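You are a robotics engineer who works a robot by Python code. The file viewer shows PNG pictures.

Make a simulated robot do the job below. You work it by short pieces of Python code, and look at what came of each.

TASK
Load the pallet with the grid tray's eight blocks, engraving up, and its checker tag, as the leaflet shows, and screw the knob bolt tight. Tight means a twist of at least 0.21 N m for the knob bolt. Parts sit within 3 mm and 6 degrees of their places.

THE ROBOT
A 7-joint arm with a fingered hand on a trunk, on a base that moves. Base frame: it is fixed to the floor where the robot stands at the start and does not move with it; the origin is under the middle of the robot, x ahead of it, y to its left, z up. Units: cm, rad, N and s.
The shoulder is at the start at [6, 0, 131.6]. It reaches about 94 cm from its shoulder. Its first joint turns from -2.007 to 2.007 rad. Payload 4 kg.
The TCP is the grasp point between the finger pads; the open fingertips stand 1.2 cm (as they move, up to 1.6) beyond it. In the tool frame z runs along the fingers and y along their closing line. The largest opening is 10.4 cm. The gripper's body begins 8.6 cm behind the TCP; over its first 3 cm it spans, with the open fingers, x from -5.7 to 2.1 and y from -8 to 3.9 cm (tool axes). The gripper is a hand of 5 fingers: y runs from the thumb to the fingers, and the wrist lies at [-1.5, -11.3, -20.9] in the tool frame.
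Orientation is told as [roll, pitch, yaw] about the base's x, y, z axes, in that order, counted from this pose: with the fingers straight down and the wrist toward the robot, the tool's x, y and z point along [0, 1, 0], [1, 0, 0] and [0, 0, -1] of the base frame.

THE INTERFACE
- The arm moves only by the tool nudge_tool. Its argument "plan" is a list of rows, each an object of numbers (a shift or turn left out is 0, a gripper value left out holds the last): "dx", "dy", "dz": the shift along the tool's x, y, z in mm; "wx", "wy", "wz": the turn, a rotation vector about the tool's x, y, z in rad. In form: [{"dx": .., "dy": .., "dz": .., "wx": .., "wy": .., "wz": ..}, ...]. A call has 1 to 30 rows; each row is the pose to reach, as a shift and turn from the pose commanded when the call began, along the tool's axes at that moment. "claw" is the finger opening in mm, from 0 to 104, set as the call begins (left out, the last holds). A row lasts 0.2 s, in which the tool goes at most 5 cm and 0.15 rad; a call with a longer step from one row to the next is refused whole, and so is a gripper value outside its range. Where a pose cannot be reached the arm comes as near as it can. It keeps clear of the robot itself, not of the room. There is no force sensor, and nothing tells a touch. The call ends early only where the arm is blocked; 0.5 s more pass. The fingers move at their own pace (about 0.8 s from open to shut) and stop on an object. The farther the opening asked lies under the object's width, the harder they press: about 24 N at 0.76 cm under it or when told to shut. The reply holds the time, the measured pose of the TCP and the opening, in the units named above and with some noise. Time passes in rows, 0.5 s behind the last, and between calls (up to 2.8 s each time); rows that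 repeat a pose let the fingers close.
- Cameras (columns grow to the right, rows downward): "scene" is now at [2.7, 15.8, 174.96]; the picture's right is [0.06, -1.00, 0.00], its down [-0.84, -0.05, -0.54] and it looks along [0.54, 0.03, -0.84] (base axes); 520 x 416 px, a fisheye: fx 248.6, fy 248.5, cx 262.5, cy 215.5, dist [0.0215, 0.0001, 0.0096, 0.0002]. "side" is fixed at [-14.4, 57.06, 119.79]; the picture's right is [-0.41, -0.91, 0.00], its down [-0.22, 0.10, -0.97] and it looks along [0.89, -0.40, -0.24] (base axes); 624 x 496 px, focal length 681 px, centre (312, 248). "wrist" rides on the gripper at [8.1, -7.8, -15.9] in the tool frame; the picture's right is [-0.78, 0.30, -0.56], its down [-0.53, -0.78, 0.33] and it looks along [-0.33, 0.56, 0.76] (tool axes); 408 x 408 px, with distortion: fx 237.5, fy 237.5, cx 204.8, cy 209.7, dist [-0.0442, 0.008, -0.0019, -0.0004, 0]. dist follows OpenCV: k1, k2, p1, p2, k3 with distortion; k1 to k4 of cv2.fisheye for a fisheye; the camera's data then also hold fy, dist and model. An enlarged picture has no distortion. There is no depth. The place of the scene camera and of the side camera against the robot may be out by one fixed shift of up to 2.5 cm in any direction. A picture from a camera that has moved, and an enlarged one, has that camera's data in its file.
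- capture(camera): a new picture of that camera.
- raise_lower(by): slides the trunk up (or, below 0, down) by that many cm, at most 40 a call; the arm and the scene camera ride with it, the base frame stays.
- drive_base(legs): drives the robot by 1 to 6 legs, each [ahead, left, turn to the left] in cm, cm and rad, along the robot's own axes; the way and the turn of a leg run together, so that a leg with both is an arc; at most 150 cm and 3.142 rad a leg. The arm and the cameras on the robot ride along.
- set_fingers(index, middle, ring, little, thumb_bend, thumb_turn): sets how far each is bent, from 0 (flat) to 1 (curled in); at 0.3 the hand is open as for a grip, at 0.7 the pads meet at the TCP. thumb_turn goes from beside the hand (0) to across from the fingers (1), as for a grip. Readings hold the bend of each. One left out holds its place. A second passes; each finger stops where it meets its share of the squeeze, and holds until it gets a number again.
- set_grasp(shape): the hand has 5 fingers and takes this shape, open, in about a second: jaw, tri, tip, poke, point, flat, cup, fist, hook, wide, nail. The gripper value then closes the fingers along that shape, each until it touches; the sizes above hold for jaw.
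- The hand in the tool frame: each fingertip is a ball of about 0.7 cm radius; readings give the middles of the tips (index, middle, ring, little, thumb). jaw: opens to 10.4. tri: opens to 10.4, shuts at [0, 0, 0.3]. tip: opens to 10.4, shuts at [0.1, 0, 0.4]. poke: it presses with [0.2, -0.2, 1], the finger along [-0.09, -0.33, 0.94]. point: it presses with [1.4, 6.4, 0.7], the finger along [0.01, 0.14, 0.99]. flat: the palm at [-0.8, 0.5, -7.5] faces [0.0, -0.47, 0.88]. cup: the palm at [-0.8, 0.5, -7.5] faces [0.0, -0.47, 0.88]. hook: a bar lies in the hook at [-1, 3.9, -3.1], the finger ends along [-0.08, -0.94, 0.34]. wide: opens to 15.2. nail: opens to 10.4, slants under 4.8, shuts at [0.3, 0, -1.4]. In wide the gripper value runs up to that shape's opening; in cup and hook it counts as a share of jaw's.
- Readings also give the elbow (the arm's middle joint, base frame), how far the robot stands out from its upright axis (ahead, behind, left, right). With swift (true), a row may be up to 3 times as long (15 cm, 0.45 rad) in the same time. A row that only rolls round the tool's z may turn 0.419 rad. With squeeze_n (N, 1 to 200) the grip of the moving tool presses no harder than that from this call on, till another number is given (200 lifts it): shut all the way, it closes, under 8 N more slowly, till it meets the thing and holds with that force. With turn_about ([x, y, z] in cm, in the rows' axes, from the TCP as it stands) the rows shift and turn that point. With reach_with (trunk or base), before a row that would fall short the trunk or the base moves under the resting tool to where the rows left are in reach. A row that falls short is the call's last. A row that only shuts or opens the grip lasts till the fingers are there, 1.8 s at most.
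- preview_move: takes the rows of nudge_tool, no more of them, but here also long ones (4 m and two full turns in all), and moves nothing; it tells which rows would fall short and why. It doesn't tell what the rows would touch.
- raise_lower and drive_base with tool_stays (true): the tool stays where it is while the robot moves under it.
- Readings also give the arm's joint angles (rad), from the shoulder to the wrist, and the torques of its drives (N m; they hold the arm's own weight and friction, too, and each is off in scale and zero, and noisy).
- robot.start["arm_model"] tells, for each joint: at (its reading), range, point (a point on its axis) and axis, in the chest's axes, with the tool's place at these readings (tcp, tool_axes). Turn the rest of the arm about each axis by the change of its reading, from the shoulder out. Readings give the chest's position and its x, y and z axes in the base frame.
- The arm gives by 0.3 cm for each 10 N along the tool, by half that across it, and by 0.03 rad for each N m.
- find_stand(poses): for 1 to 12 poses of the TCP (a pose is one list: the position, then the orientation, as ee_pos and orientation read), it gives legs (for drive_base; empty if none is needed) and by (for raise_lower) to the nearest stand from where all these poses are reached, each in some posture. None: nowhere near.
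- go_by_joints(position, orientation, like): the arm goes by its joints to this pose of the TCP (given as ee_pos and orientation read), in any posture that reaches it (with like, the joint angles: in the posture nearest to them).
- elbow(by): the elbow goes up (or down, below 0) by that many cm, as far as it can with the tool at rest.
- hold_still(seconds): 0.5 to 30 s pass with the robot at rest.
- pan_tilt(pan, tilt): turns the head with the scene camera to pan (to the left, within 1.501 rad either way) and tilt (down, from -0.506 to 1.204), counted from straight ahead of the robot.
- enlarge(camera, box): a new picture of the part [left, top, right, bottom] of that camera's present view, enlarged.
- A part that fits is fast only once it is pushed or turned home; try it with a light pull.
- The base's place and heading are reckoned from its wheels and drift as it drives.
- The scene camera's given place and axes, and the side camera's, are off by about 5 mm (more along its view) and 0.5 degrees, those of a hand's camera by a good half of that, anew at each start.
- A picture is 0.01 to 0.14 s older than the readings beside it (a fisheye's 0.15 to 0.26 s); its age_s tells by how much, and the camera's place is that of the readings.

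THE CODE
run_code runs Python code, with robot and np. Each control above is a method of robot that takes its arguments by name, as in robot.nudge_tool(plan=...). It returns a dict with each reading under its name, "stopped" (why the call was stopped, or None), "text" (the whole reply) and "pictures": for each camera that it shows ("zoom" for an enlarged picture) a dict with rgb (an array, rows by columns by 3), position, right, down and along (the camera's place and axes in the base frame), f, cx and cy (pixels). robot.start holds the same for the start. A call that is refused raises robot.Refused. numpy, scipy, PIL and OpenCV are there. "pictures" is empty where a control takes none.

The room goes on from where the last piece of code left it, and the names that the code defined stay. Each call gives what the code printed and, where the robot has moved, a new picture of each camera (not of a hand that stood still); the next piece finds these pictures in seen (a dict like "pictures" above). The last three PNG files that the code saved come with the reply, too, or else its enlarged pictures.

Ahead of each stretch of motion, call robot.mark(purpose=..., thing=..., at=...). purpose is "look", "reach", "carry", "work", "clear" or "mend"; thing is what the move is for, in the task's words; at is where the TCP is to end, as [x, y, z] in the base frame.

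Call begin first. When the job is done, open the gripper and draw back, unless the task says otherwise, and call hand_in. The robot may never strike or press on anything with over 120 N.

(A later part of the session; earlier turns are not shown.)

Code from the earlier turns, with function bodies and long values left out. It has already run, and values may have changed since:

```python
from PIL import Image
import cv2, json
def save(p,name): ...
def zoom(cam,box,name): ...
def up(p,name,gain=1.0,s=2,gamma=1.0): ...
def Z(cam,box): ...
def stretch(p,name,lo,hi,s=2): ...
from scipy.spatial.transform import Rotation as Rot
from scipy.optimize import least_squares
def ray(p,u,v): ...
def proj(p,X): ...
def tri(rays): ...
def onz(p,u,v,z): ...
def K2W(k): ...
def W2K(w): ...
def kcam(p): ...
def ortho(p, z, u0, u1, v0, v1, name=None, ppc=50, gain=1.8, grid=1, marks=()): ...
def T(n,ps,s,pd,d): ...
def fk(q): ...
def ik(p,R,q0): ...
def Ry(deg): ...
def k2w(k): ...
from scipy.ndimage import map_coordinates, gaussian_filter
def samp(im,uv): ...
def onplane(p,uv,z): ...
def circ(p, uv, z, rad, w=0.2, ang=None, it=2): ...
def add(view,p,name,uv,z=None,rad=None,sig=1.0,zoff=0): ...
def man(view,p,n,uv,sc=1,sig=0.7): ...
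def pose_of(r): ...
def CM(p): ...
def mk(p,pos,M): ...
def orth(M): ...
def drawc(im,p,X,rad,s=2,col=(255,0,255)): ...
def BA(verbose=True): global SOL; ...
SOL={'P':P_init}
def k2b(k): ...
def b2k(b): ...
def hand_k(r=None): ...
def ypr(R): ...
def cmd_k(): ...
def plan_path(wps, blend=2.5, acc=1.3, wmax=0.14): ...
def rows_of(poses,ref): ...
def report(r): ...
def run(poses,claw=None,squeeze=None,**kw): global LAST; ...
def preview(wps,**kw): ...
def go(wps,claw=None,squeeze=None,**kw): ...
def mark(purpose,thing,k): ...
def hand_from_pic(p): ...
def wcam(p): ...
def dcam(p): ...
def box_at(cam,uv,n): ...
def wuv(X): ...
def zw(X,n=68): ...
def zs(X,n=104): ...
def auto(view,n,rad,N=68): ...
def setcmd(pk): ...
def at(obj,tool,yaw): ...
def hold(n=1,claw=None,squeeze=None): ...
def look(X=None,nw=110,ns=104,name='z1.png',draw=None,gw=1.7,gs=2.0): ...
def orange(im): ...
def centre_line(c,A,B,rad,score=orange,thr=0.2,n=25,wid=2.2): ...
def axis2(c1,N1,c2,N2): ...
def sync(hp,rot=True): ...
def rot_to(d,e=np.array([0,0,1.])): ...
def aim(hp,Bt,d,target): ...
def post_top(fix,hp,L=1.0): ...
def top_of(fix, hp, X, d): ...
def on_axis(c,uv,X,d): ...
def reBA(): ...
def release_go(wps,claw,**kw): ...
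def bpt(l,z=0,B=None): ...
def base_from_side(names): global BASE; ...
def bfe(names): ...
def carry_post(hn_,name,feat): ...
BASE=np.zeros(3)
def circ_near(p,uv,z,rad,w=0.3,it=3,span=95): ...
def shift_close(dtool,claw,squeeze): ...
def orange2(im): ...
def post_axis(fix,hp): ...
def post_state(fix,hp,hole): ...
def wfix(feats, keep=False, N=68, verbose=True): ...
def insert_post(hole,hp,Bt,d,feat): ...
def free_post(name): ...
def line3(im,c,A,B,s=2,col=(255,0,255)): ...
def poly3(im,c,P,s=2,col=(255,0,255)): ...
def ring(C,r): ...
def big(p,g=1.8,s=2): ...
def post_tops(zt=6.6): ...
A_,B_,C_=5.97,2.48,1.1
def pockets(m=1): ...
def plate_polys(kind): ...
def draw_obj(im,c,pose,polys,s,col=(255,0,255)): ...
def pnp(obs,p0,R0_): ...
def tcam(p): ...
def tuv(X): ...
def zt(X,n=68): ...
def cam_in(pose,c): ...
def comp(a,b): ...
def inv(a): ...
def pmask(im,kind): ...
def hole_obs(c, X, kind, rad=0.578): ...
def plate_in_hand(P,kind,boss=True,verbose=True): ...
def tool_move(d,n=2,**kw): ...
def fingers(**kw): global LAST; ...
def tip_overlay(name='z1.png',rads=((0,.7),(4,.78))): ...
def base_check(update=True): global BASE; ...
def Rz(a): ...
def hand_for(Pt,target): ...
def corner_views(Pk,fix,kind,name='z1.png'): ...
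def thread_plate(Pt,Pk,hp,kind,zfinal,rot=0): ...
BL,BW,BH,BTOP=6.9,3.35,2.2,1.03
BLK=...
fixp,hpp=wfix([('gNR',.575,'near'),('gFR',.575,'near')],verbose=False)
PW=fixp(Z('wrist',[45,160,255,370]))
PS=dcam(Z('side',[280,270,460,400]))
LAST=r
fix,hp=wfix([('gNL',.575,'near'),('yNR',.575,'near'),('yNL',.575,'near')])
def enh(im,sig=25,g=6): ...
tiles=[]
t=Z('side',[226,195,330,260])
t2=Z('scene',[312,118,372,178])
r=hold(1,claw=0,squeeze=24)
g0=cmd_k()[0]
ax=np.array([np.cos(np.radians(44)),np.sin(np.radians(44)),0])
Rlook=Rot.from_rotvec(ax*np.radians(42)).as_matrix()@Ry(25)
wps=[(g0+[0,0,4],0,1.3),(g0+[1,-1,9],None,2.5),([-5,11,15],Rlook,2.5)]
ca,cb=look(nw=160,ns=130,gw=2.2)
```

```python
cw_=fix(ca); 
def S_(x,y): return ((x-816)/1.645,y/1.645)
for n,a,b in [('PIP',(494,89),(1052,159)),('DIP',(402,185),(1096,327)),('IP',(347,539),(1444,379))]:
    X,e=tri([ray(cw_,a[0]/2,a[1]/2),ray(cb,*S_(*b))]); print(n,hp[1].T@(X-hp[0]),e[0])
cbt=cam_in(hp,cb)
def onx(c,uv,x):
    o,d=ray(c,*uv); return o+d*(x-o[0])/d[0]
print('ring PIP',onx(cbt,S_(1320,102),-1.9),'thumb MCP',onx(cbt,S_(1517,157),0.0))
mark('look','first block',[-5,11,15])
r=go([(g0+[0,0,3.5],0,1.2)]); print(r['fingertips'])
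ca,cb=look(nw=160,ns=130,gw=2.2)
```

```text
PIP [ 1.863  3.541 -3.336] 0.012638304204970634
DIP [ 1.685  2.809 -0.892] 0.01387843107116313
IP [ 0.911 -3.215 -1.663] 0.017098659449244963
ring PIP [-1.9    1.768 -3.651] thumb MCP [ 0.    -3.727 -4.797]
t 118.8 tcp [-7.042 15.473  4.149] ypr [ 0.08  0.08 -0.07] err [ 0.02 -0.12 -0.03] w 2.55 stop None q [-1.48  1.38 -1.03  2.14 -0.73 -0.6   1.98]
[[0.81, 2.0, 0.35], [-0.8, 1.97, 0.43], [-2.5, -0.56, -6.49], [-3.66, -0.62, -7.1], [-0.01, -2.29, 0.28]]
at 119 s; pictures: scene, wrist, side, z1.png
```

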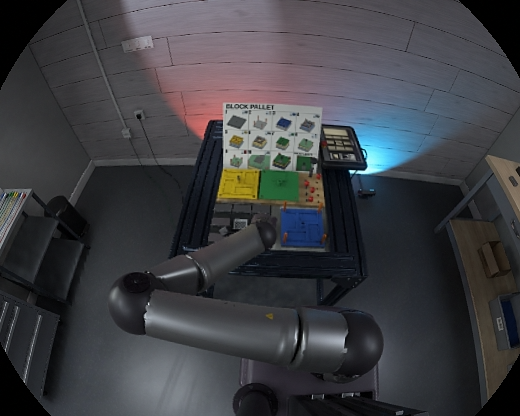

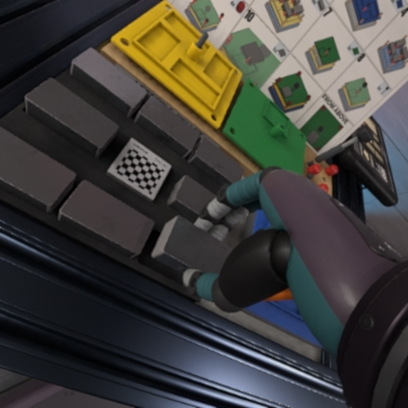

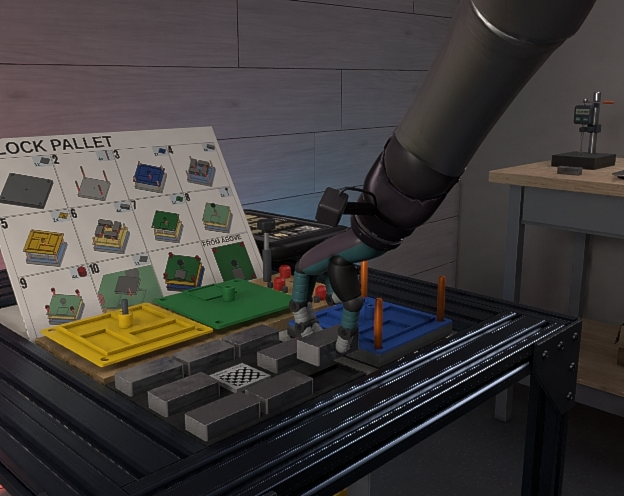

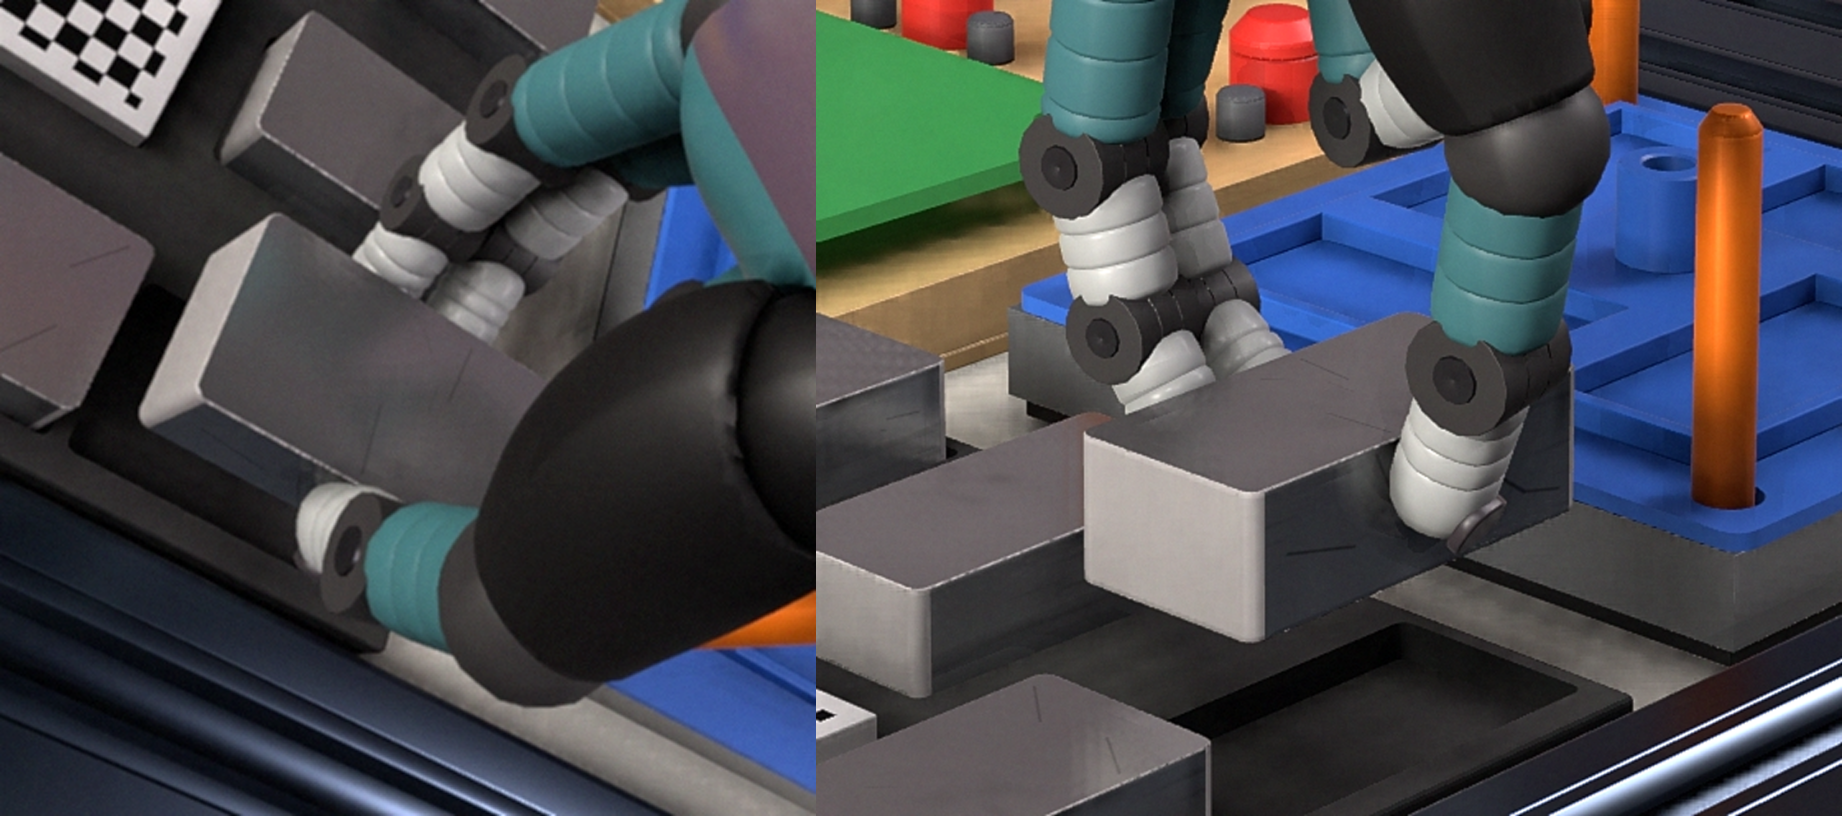

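```python
def hand_caps(f=None):
    f=np.array(LAST['fingertips'] if f is None else f); C=[]
    for i in (0,1):
        t=f[i]
        if t[2]<-2: continue
        dip=t+[0,0.82,-1.3];pip=t+[0,1.5,-3.7];mcp=np.array([t[0]*1.3,2.9,-7.6])
        C+=[(t,dip,.8),(dip,pip,1.05),(pip,mcp,1.25)]
    t=f[4];ip=t+[0,-0.9,-1.95];m=np.array([0.1,t[1]*0.35-2.9,-4.8])
    C+=[(t,ip,.98),(ip,m,1.3),(m+[0,.2,-1.2],np.array([0.6,-2.8,-8.5]),1.9)]
    for x,zz in((-2.7,-3.6),(-4.6,-4.5)): C+=[(np.array([x,2,zz]),np.array([x,-.6,zz-.4]),1.15),(np.array([x,2,zz]),np.array([x,2,-8]),1.2)]
    for x in (1.0,-1.5,-4): C+=[(np.array([x,2.6,-7.8]),np.array([x*.6-.6,-4.5,-12]),2.1)]
    return C
def hidden_caps(o,X,caps):
    D=X-o; L=np.linalg.norm(D,axis=1); D=D/L[:,None]; hid=np.zeros(len(X),bool)
    for a,b,r_ in caps:
        n=max(2,int(np.linalg.norm(b-a)/0.25)); P=a+np.outer(np.linspace(0,1,n),b-a)-o
        t=np.minimum(D@P.T,(L-0.02)[:,None]); hid|=((P**2).sum(1)[None]-2*t*(D@P.T)+t**2).min(1)<r_*r_
    return hid
def hidden_box(o,X,pose,lo,hi):
    ol=pose[1].T@(o-pose[0]); D=(X-pose[0])@pose[1]-ol; D=np.where(abs(D)<1e-9,1e-9,D)
    t1=(np.array(lo)-ol)/D;t2=(np.array(hi)-ol)/D; tn=np.minimum(t1,t2).max(1);tf=np.maximum(t1,t2).min(1)
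    return (tn<tf)&(tn<0.998)&(tf>0)
def segs(A,B,step=0.12):
    A=np.array(A,float);B=np.array(B,float);n=max(3,int(np.linalg.norm(B-A)/step))
    return A+np.outer((np.arange(n)+.5)/n,B-A),np.tile((B-A)/np.linalg.norm(B-A),(n,1))
def box_edges(o,dims,rc=0.25,bottom=True):
    # origin at the middle of the underside; x across (width), y along (length)
    W_,L_,H_=dims;a,b=W_/2,L_/2;E=[]
    for s in(1,-1):
        E+=[segs((s*a,-b+rc+.05,H_),(s*a,b-rc-.05,H_)),segs((-a+rc+.05,s*b,H_),(a-rc-.05,s*b,H_))]
        if bottom and s*o[0]>a+.5: E.append(segs((s*a,-b+rc+.05,0),(s*a,b-rc-.05,0)))
        if bottom and s*o[1]>b+.5: E.append(segs((-a+rc+.05,s*b,0),(a-rc-.05,s*b,0)))
        for t in(1,-1):
            if (s*o[0]>a)!=(t*o[1]>b):
                c=np.array([s*(a-rc),t*(b-rc)]);v=o[:2]-c;n=np.array([-v[1],v[0]])/np.linalg.norm(v);n*=np.sign(n@[s,t]);q=c+rc*n
                E.append(segs((*q,.1),(*q,H_-.1)))
    return np.vstack([e[0] for e in E]),np.vstack([e[1] for e in E])
def plate_edges(o,kind):
    E=[]
    if kind!='g':
        for q in pockets(1 if kind=='b' else -1):
            cen=np.mean(q,0)
            for i in range(4):
                A,B=np.array(q[i]),np.array(q[(i+1)%4]); d=(B-A)/np.linalg.norm(B-A); n=np.array([-d[1],d[0]]); n*=np.sign(n@(cen-A))
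                E.append(segs((*(A+.15*d),RIM),(*(B-.15*d),RIM),.2))
    E+=[(np.array(ring([0,0,BOSS[kind]],.89)),np.cross([0,0,1],np.array(ring([0,0,0],1))))]
    for s in(1,-1):
        E+=[segs((s*PH,-7.4,0),(s*PH,7.4,0),.3),segs((-7.4,s*PH,0),(7.4,s*PH,0),.3)]
        if kind!='g': E+=[segs((s*RH,-6.1,RIM),(s*RH,6.1,RIM),.3),segs((-6.1,s*RH,RIM),(6.1,s*RH,RIM),.3)]
    return np.vstack([e[0] for e in E]),np.vstack([e[1] for e in E])
RIM=.5;PH=7.97;RH=6.28;BOSS={'b':2.25,'y':2.25,'g':1.95}
def prep(c):
    if '_lg' not in c: c['_lg']=gaussian_filter(np.log(c['rgb'].astype(float)+14),(0.9,0.9,0))
    return c
def search(c,X,Tn,wcm):
    u=proj(c,X);t=proj(c,X+0.05*Tn)-u;t/=np.linalg.norm(t,axis=1)[:,None];n=np.stack([-t[:,1],t[:,0]],1)
    ppc=c['f']/((X.mean(0)-c['position'])@c['along']);w=max(2.0,wcm*ppc);s=np.arange(-w-1,w+1.01,0.25)
    Q=u[:,None]+s[None,:,None]*n[:,None]; v=sum(samp(c['_lg'],Q+k*t[:,None]) for k in(-2.5,-1.2,0,1.2,2.5))/5
    g=np.linalg.norm(v[:,8:]-v[:,:-8],axis=-1);s=s[4:-4];k=(g*np.exp(-.5*(s/(w*.9))**2)).argmax(1);i=np.arange(len(X))
    for _ in range(6):
        k=np.where((k<len(s)-1)&(g[i,np.minimum(k+1,len(s)-1)]>g[i,k]),k+1,np.where((k>0)&(g[i,np.maximum(k-1,0)]>g[i,k]),k-1,k))
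    Hh,W_=c['rgb'].shape[:2]
    ok=(g[i,k]>0.035)&(k>0)&(k<len(s)-1)&(u[:,0]>4)&(u[:,0]<W_-4)&(u[:,1]>4)&(u[:,1]<Hh-4)
    return u+s[k][:,None]*n,n,ok,ppc
def dpose(P,x): return P[0]+x[:3],Rot.from_rotvec(x[3:6]).as_matrix()@P[1]
def fit(objs,wpics,spics,hp0,hsig=(0.08,0.002),occ=(),caps=(),widths=(.3,.2,.12,.07,.05),name=None,hand=True):
    # objs: dicts with pose, sig(6), edges(o); poses in the kit frame. The hand pose is refined too.
    x=np.zeros(6+6*len(objs)); sg=np.r_[[hsig[0]]*3,[hsig[1]]*3,np.concatenate([o['sig'] for o in objs])]
    for p in list(wpics)+list(spics): prep(p)
    def cams(x):
        a,R=dpose(hp0,x[:6]); return [mk(p,a+R@SOL['wp'],R@SOL['wm']) for p in wpics]+[dcam(p) for p in spics]
    hc=[(hp0[0]+hp0[1]@a,hp0[0]+hp0[1]@b,r_) for a,b,r_ in hand_caps()] if hand else []
    for w in widths:
        M=[];cs=cams(x);Ps=[dpose(o['pose'],x[6+6*j:12+6*j]) for j,o in enumerate(objs)]
        for ci,c in enumerate(cs):
            for j,o in enumerate(objs):
                P=Ps[j];Xl,Tl=o['edges'](P[1].T@(c['position']-P[0]));X=P[0]+Xl@P[1].T;Tn=Tl@P[1].T
                hid=hidden_caps(c['position'],X,hc+list(caps))
                for b in occ: hid|=hidden_box(c['position'],X,*b)
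                for j2,o2 in enumerate(objs):
                    if j2!=j and 'box' in o2: hid|=hidden_box(c['position'],X,Ps[j2],*o2['box'])
                if 'self' in o: hid|=hidden_caps(c['position'],X,[(P[0]+P[1]@a,P[0]+P[1]@b,r_) for a,b,r_ in o['self']])
                if (~hid).sum()<3: continue
                u,n,ok,ppc=search(c,X[~hid],Tn[~hid],w*o.get('wide',1)); M.append((ci,j,Xl[~hid][ok],u[ok],n[ok],ppc))
        sc=max(0.02,w*0.2)
        def f(x):
            cs=cams(x);e=[]
            for ci,j,Xl,u,n,ppc in M:
                P=dpose(objs[j]['pose'],x[6+6*j:12+6*j]); d=((proj(cs[ci],P[0]+Xl@P[1].T)-u)*n).sum(1)/ppc/sc
                e.append(np.sign(d)*np.sqrt(np.log1p(d*d))*0.35)
            return np.concatenate(e+[x/sg])
        x=least_squares(f,x,x_scale=sg).x
    cs=cams(x);Ps=[dpose(o['pose'],x[6+6*j:12+6*j]) for j,o in enumerate(objs)]
    info=[];ims=[big(c,2.4,2) for c in cs]
    for ci,j,Xl,u,n,ppc in M:
        pu=proj(cs[ci],Ps[j][0]+Xl@Ps[j][1].T);d=((pu-u)*n).sum(1)/ppc; info.append('c%d o%d n%d %.3f'%(ci,j,len(d),np.median(abs(d)) if len(d) else 0))
        for q,dd in zip(pu,d): cv2.circle(ims[ci],(int(q[0]*32-8),int(q[1]*32-8)),20,(0,255,0) if abs(dd)<.03 else (255,0,0),-1,cv2.LINE_AA,4)
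    print('; '.join(info))
    if name: Image.fromarray(np.hstack([cv2.resize(i,(int(i.shape[1]*816/i.shape[0]),816),interpolation=cv2.INTER_AREA) for i in ims])).save(name)
    return Ps,dpose(hp0,x[:6]),M,cs
def eul(R): return Rot.from_matrix(R).as_euler('xyz',degrees=True).round(2)
fix,hp=wfix([('gNL',.575,'near'),('yNR',.575,'near'),('yNL',.575,'near')],verbose=False)
wp_=zw(hp[0]+[0,0,-.5],130); sp_=zs(hp[0]+[0,0,-.5],104)
BD=[3.35,6.9,2.3]
def blk(P,sig=(.3,.3,.3,.05,.05,.05),bottom=True): return dict(pose=P,sig=np.array(sig,float),edges=lambda o:box_edges(o,BD,bottom=bottom),box=((-BD[0]/2-.05,-BD[1]/2-.05,0),(BD[0]/2+.05,BD[1]/2+.05,BD[2]+.05)))
P0=(hp[0]+[0,0,0.35-2.3],np.eye(3))
for it in range(3):
    Ps,hp1,M,cs=fit([blk(P0)],[wp_],[sp_],hp,hsig=(0.02,0.001),name='z1.png',widths=(.3,.2,.12,.07,.05) if it==0 else (.1,.07,.05)); P0=Ps[0]
    def fd(x):
        P=dpose(P0,x[:6]);e=[]
        for ci,j,Xl,u,n,ppc in M: e.append(((proj(cs[ci],P[0]+(Xl*x[6:]/BD)@P[1].T)-u)*n).sum(1)/ppc)
        return np.concatenate(e)
    s=least_squares(fd,np.r_[np.zeros(6),BD],loss='cauchy',f_scale=0.015); BD=list(s.x[6:]); P0=dpose(P0,s.x[:6]); print(np.round(BD,3),P0[0],eul(P0[1]))
BT=comp(inv(hp1),P0); print(BT[0])
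```

```text
3 feat; hand [-6.951 15.524  4.065] [ 0.13  0.03 -0.04] vs cmd [ 0.11 -0.07 -0.12] dx [ 0.071  0.029 -0.009  0.001 -0.    -0.001] res 0.7
c0 o0 n139 0.007; c1 o0 n134 0.008
[3.373 6.912 2.268] [-7.034 15.507  2.089] [ 0.66 -0.87  1.09]
c0 o0 n140 0.007; c1 o0 n120 0.008
[3.379 6.912 2.245] [-7.035 15.508  2.111] [ 0.7  -0.76  1.14]
c0 o0 n141 0.005; c1 o0 n135 0.011
[3.396 6.902 2.199] [-7.043 15.523  2.156] [ 0.84 -0.59  1.07]
[ 0.011 -0.071  1.902]
at 119 s; pictures: z1.png
```

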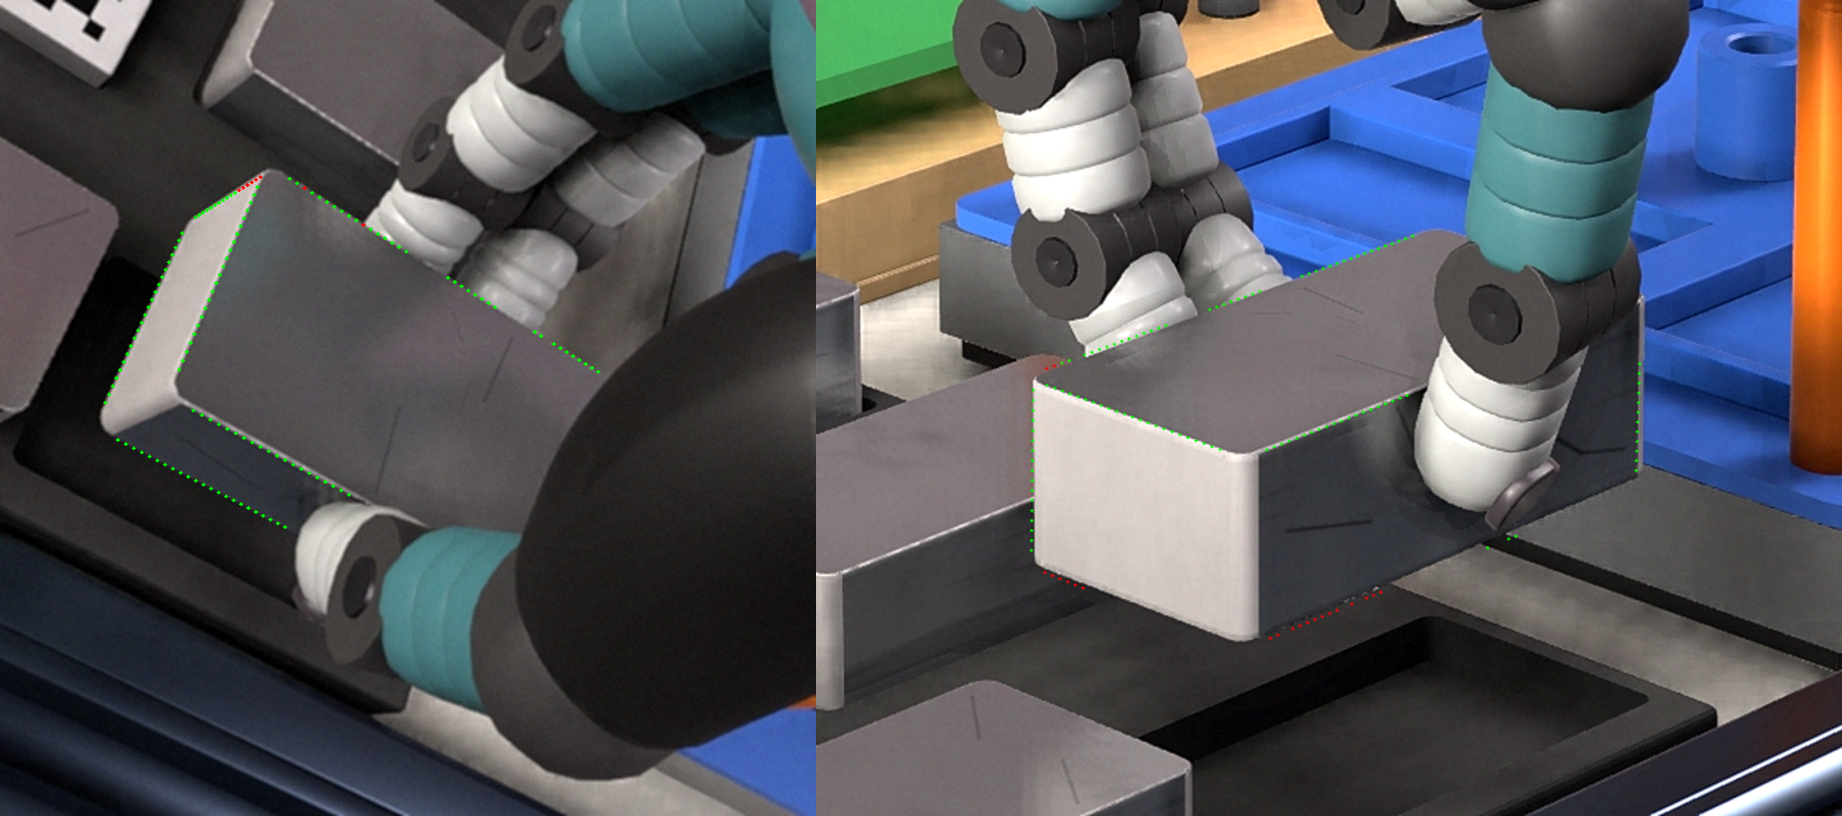

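```python
BD=[3.385,6.905,2.2]
r=go([(g0+[1,-1,9],None,2.5),([-5,11,15],Rlook,2.5)],blend=1.2); print(r['fingertips'])
hk=hand_k(); Pb=comp(hk,BT); c=dcam(zs(Pb[0],104)); up(c,'z1.png',3.0,2)
o=ortho(cam_in(Pb,c),0,-2.2,2.2,-4,4,None,ppc=75,gain=1.0); Image.fromarray(np.hstack([np.clip(o*5.,0,255).astype(np.uint8),enh(o,g=10)])).save('z2.png')
```

```text
t 121.4 tcp [-4.801 10.994 14.937] ypr [40.37 12.67 29.56] err [ 0.2  -0.01 -0.06] w 2.45 stop None q [-0.7   1.12 -1.03  1.89 -1.38 -1.54  1.8 ]
[[0.8, 1.98, 0.36], [-1.02, 2.06, 0.47], [-2.5, -0.56, -6.49], [-3.66, -0.62, -7.1], [-0.01, -2.29, 0.28]]
at 121 s; pictures: scene, wrist, side, z1.png, z2.png
```

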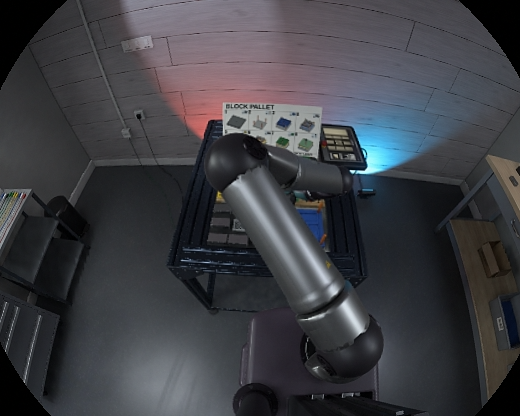

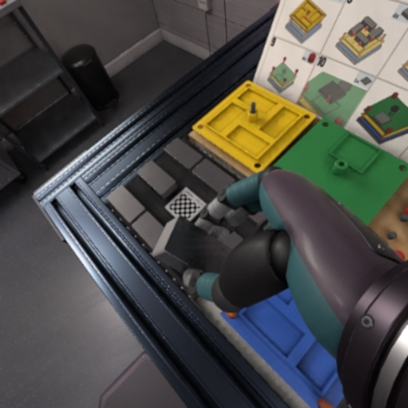

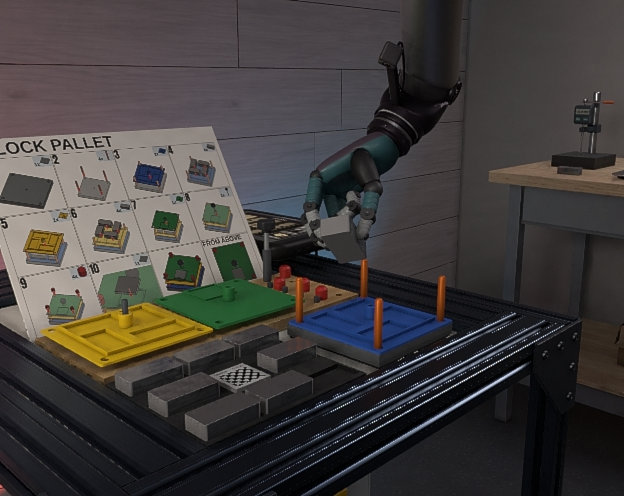

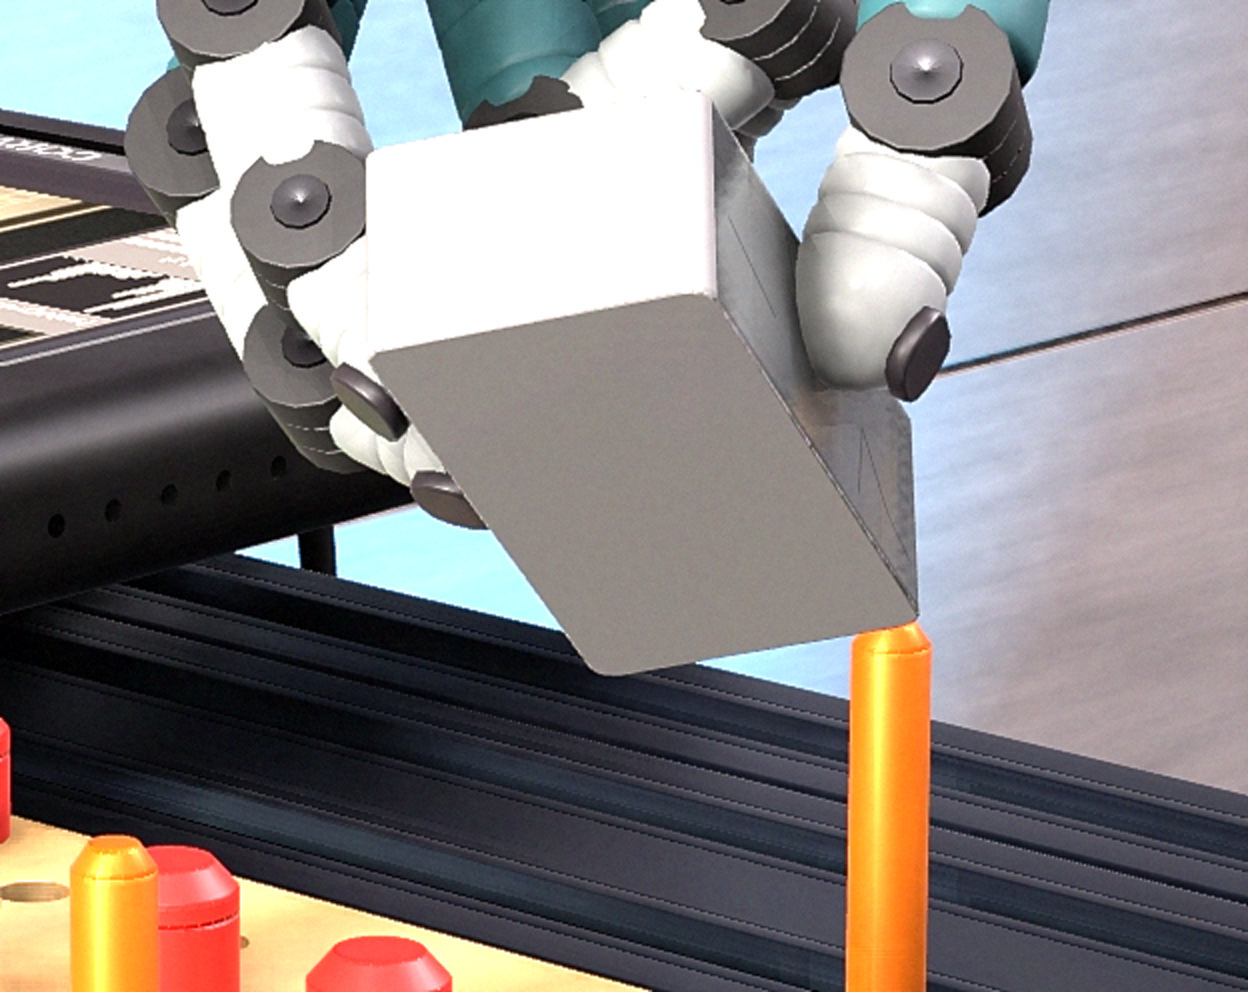

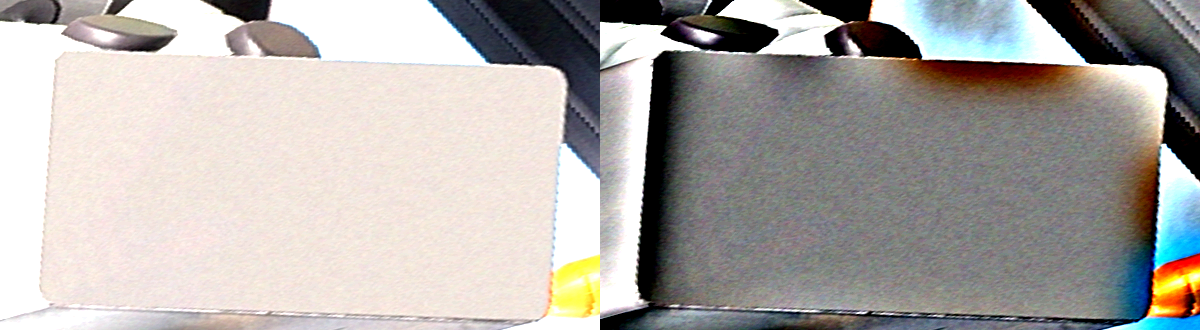

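```python
def post_caps(top=6.6): return [(bpt(n,0),bpt(n,top),.62) for n in('FL','FR','NR','NL')]
def plt_(P,kind,sig=(.15,.15,.03,.002,.002,.01)): return dict(pose=P,sig=np.array(sig,float),edges=lambda o:plate_edges(o,kind),self=[(np.array([0,0,.6]),np.array([0,0,BOSS[kind]-.95]),.93)],wide=0.6)
ftsave=LAST['fingertips']
Pp=(bpt('C',0.32),Rz(BASE[2]))
hcaps=[(hpp[0]+hpp[1]@a,hpp[0]+hpp[1]@b,r_) for a,b,r_ in hand_caps([[-0.02,2.73,.37],[-.95,-.39,-4.84],[0,0,0],[0,0,0],[-.05,-2.81,.3]])]
for it in range(3):
    Ps,hp1,M,cs=fit([plt_(Pp,'b',(.15,.15,.1,.004,.004,.01))],[PW],[PS],hpp,hsig=(0.04,0.001),caps=post_caps()+hcaps,hand=False,name='z1.png',widths=(.25,.15,.1,.08) if it==0 else (.12,.08)); Pp=Ps[0]
    def warp(X,x):
        X=X.copy()
        for k in (0,1):
            a=abs(X[:,k]).copy()
            for old,new in zip((A_,B_,C_,PH,RH),x[:5]): X[:,k]=np.where(abs(a-old)<1e-6,np.sign(X[:,k])*new,X[:,k])
        z=X[:,2].copy();X[:,2]=np.where(abs(z-RIM)<1e-6,x[5],np.where(z>1.5,x[6],z)); return X
    def fd(x):
        P=dpose(Pp,x[:6]);return np.concatenate([((proj(cs[ci],P[0]+warp(Xl,x[6:])@P[1].T)-u)*n).sum(1)/ppc for ci,j,Xl,u,n,ppc in M])
    s=least_squares(fd,np.r_[np.zeros(6),A_,B_,C_,PH,RH,RIM,BOSS['b']],loss='cauchy',f_scale=0.015); A_,B_,C_,PH,RH,RIM,BOSS['b']=s.x[6:]; Pp=dpose(Pp,s.x[:6]); print(s.x[6:],Pp[0],eul(Pp[1]))
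```

```text
c0 o0 n604 0.030; c1 o0 n595 0.019
[5.94  2.476 1.151 8.02  6.296 0.486 2.176] [-0.206 -0.234  0.313] [0.06 0.04 0.54]
c0 o0 n563 0.015; c1 o0 n588 0.010
[5.931 2.47  1.147 8.016 6.294 0.486 2.173] [-0.197 -0.227  0.312] [0.05 0.02 0.53]
c0 o0 n562 0.014; c1 o0 n588 0.010
[5.93  2.469 1.146 8.012 6.292 0.486 2.176] [-0.199 -0.222  0.313] [0.04 0.01 0.54]
at 121 s; pictures: z1.png
```

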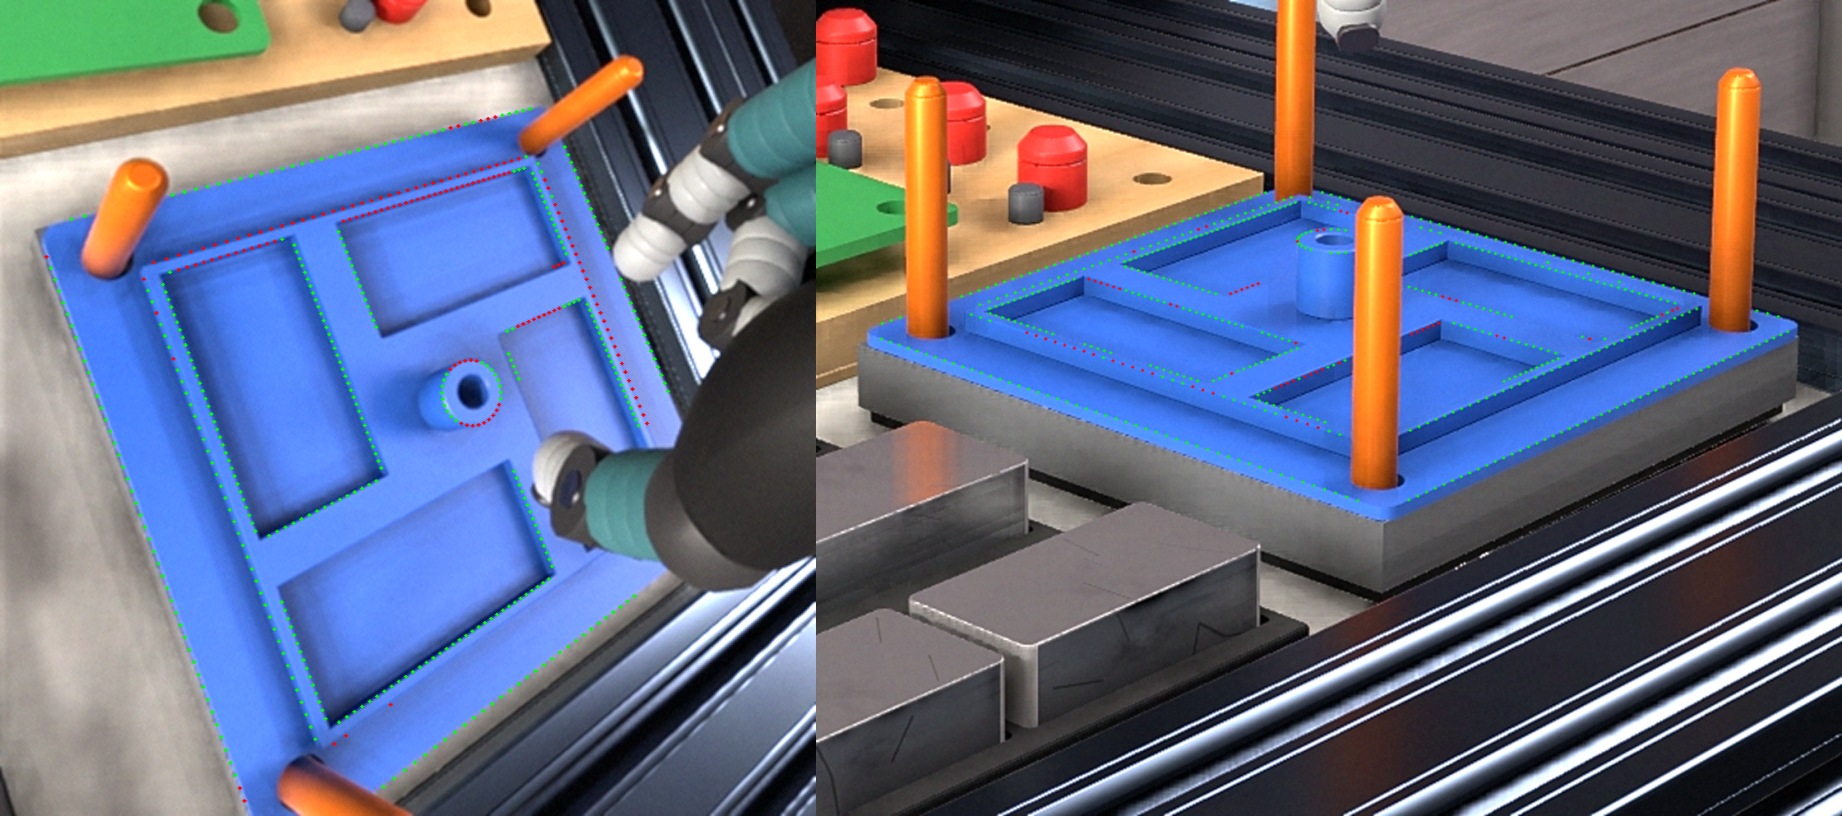

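```python
A_,B_,C_,PH,RH,RIM=5.96,2.47,1.14,8.01,6.29,0.49; BOSS['b']=BOSS['y']=2.2
PLATE=(Pp[0].copy(),Rz(np.radians(0.54)))
def pocket_pose(P,kind,i,yaw,z=0):
    cen=np.mean(pockets(1 if kind=='b' else -1)[i],0)
    return P[0]+P[1]@[cen[0],cen[1],z],P[1]@Rz(np.radians(yaw))
# pocket index: 0 left side, 1 near side, 2 right side, 3 far side (blue); mirrored for yellow
tp=pocket_pose(PLATE,'b',2,90,RIM+0.6); p,R=hand_for(BT,tp); print(p,ypr(R))
wps=[(np.r_[p[:2],10.5],R,3.0),(p,R,1.3)]
preview(wps,blend=1.2)
mark('carry','first block',p-[0,0,1.1])
r=go(wps,blend=1.2); print(r['fingertips'])
PLACED=[]
def meas_block(BT,kind,name='z1.png',widths=(.35,.25,.15,.1,.06,.05),bottom=True):
    global PLATE
    p0=robot.capture(camera='wrist')['pictures']['wrist']; a,R=hand_from_pic(p0); hp0=(0.5*(b2k(a)+hand_k()[0]),SOL['Rk'].T@R)
    Pb=comp(hp0,BT)
    w1_=zw(Pb[0]+[0,0,1.2],125); w2_=zw(0.5*(Pb[0]+PLATE[0]),270); s1_=zs(Pb[0]+[0,0,1],104); s2_=zs(PLATE[0]+[0,0,1],180)
    occ=[(P,(-1.75,-3.5,0),(1.75,3.5,2.25)) for P in PLACED]
    rimbox=[(PLATE,(-RH,-RH,0),(RH,RH,RIM-0.03))]
    # first the hand's pose from the tray, then everything together
    Ps,hp1,M,cs=fit([plt_(PLATE,kind,(.02,.02,.01,.001,.001,.002))],[w2_],[s2_],hp0,hsig=(.12,.003),occ=occ+[(Pb,(-2,-3.8,-.1),(2,3.8,2.5))],caps=post_caps(),widths=(.45,.3,.15,.1))
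    Pb=comp(hp1,BT)
    Ps,hp1,M,cs=fit([blk(Pb,(.15,.15,.15,.04,.04,.04),bottom),plt_(PLATE,kind,(.05,.05,.02,.001,.001,.005))],[w1_,w2_],[s1_,s2_],hp1,hsig=(.05,.002),occ=occ+rimbox,caps=post_caps(),widths=widths[1:])
    ims=[big(c,2.4,2) for c in cs]
    for ci,j,Xl,u,n,ppc in M:
        pu=proj(cs[ci],Ps[j][0]+Xl@Ps[j][1].T);d=((pu-u)*n).sum(1)/ppc
        for q,dd in zip(pu,d): cv2.circle(ims[ci],(int(q[0]*32-8),int(q[1]*32-8)),20,(0,255,0) if abs(dd)<.03 else (255,0,0),-1,cv2.LINE_AA,4)
    Image.fromarray(np.hstack([ims[0],cv2.resize(ims[2],(1026,816),interpolation=cv2.INTER_AREA)])).save(name)
    PLATE=Ps[1]; BT2=comp(inv(hp1),Ps[0])
    print('plate',PLATE[0],eul(PLATE[1])[2],'hand-cmd',(hp1[0]-cmd_k()[0]).round(2),'block in hand',BT2[0],'turned',np.degrees(Rot.from_matrix(BT2[1]@BT[1].T).as_rotvec()).round(2))
    return Ps[0],hp1,BT2
def rel(Pb,tp):
    q=comp(inv(tp),Pb); print('  block vs pocket: across %.3f along %.3f height %.3f, angles'%tuple(q[0]),eul(q[1])); return q
Pb,hp,BT=meas_block(BT,'b'); q=rel(Pb,pocket_pose(PLATE,'b',2,90))
```

```text
[-2.582 -4.368  3.304] [-0.721  0.6   89.427]
16 rows every row is in reach
fingertips at the last pose, as now bent (base frame): [[61.0, 10.2, 89.4], [62.7, 10.8, 89.4], [64.8, 9.0, 96.3], [66.0, 9.3, 97.0], [63.2, 6.4, 89.5]]
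t 125.0 tcp [-2.523 -4.308  3.111] ypr [-0.84  0.78 89.54] err [ 0.06  0.06 -0.19] w 2.45 stop None q [-0.43  1.41 -1.03  1.66 -1.45 -1.61  0.36]
[[0.8, 1.98, 0.36], [-1.02, 2.0, 0.51], [-2.5, -0.56, -6.49], [-3.66, -0.62, -7.1], [-0.01, -2.29, 0.28]]
c0 o0 n249 0.019; c1 o0 n527 0.011
c0 o0 n114 0.012; c0 o1 n79 0.015; c1 o0 n118 0.014; c1 o1 n273 0.031; c2 o0 n148 0.006; c2 o1 n270 0.011; c3 o0 n145 0.009; c3 o1 n534 0.010
plate [-0.204 -0.236  0.315] 0.51 hand-cmd [ 0.04  0.04 -0.16] block in hand [-0.01  -0.153  1.821] turned [1.28 0.68 1.82]
  block vs pocket: across -0.034 along -0.072 height 1.012, angles [ 0.51  1.42 -1.78]
at 125 s; pictures: scene, wrist, side, z1.png
```

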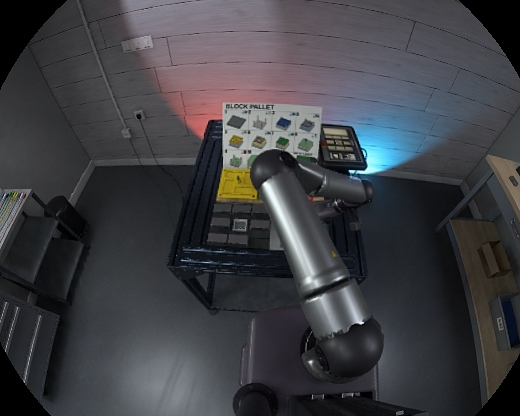

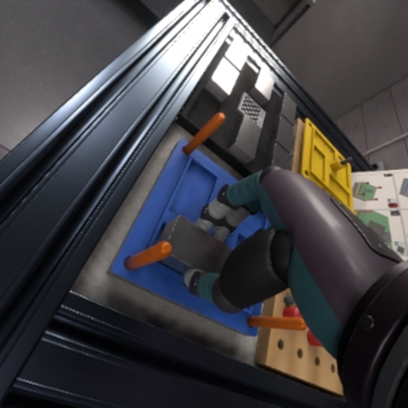

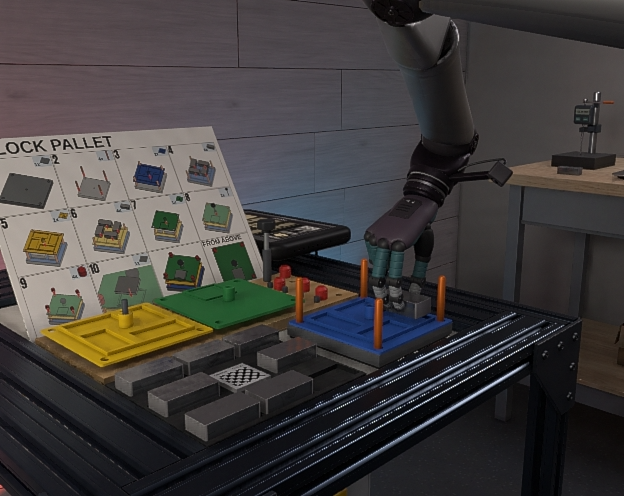

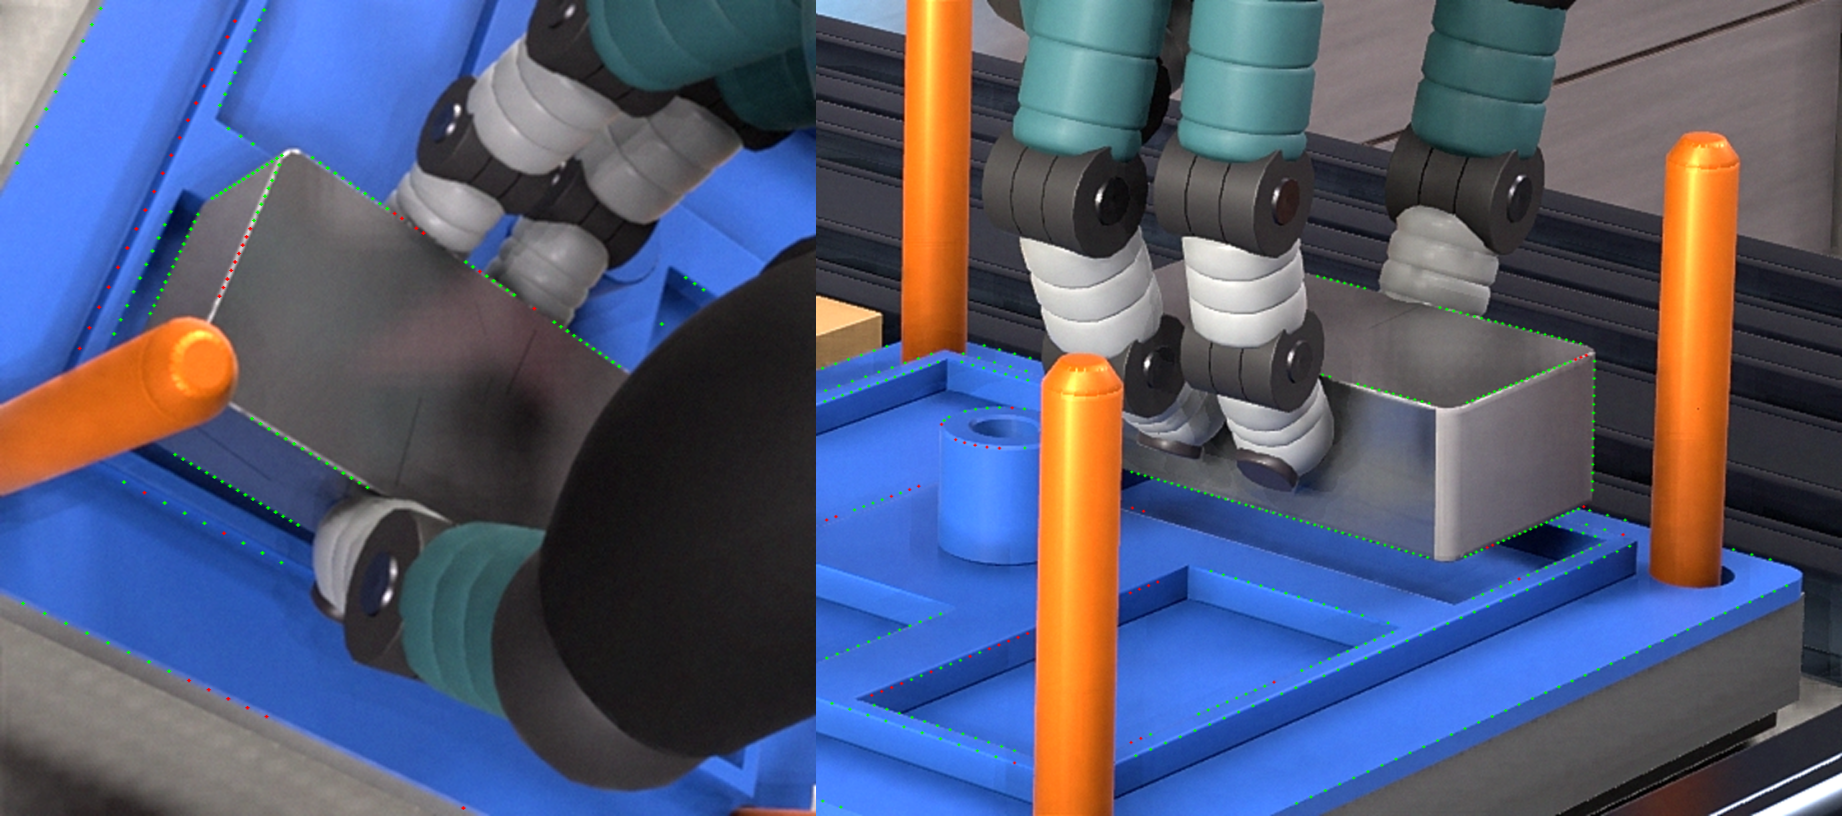

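```python
def to_pocket(hp,BT,kind,i,yaw,z,v=0.3):
    sync(hp); p,R=hand_for(BT,pocket_pose(PLATE,kind,i,yaw,z)); return go([(p,R,v)])
r=to_pocket(hp,BT,'b',2,90,RIM+0.16)
Pb,hp,BT=meas_block(BT,'b'); q=rel(Pb,pocket_pose(PLATE,'b',2,90))
```

```text
t 126.0 tcp [-2.661 -4.502  2.911] ypr [-1.24 -0.88 91.21] err [-0.03 -0.16  0.13] w 2.45 stop None q [-0.4   1.42 -1.02  1.64 -1.45 -1.63  0.32]
c0 o0 n228 0.016; c1 o0 n518 0.010
c0 o0 n112 0.012; c0 o1 n88 0.015; c1 o0 n115 0.028; c1 o1 n256 0.017; c2 o0 n143 0.009; c2 o1 n261 0.011; c3 o0 n142 0.011; c3 o1 n535 0.010
plate [-0.206 -0.244  0.315] 0.53 hand-cmd [-0.04 -0.06  0.  ] block in hand [-0.015 -0.139  1.824] turned [-0.07  0.   -0.16]
  block vs pocket: across -0.031 along 0.044 height 0.651, angles [ 0.18 -0.17  0.06]
at 126 s; pictures: scene, wrist, side, z1.png
```

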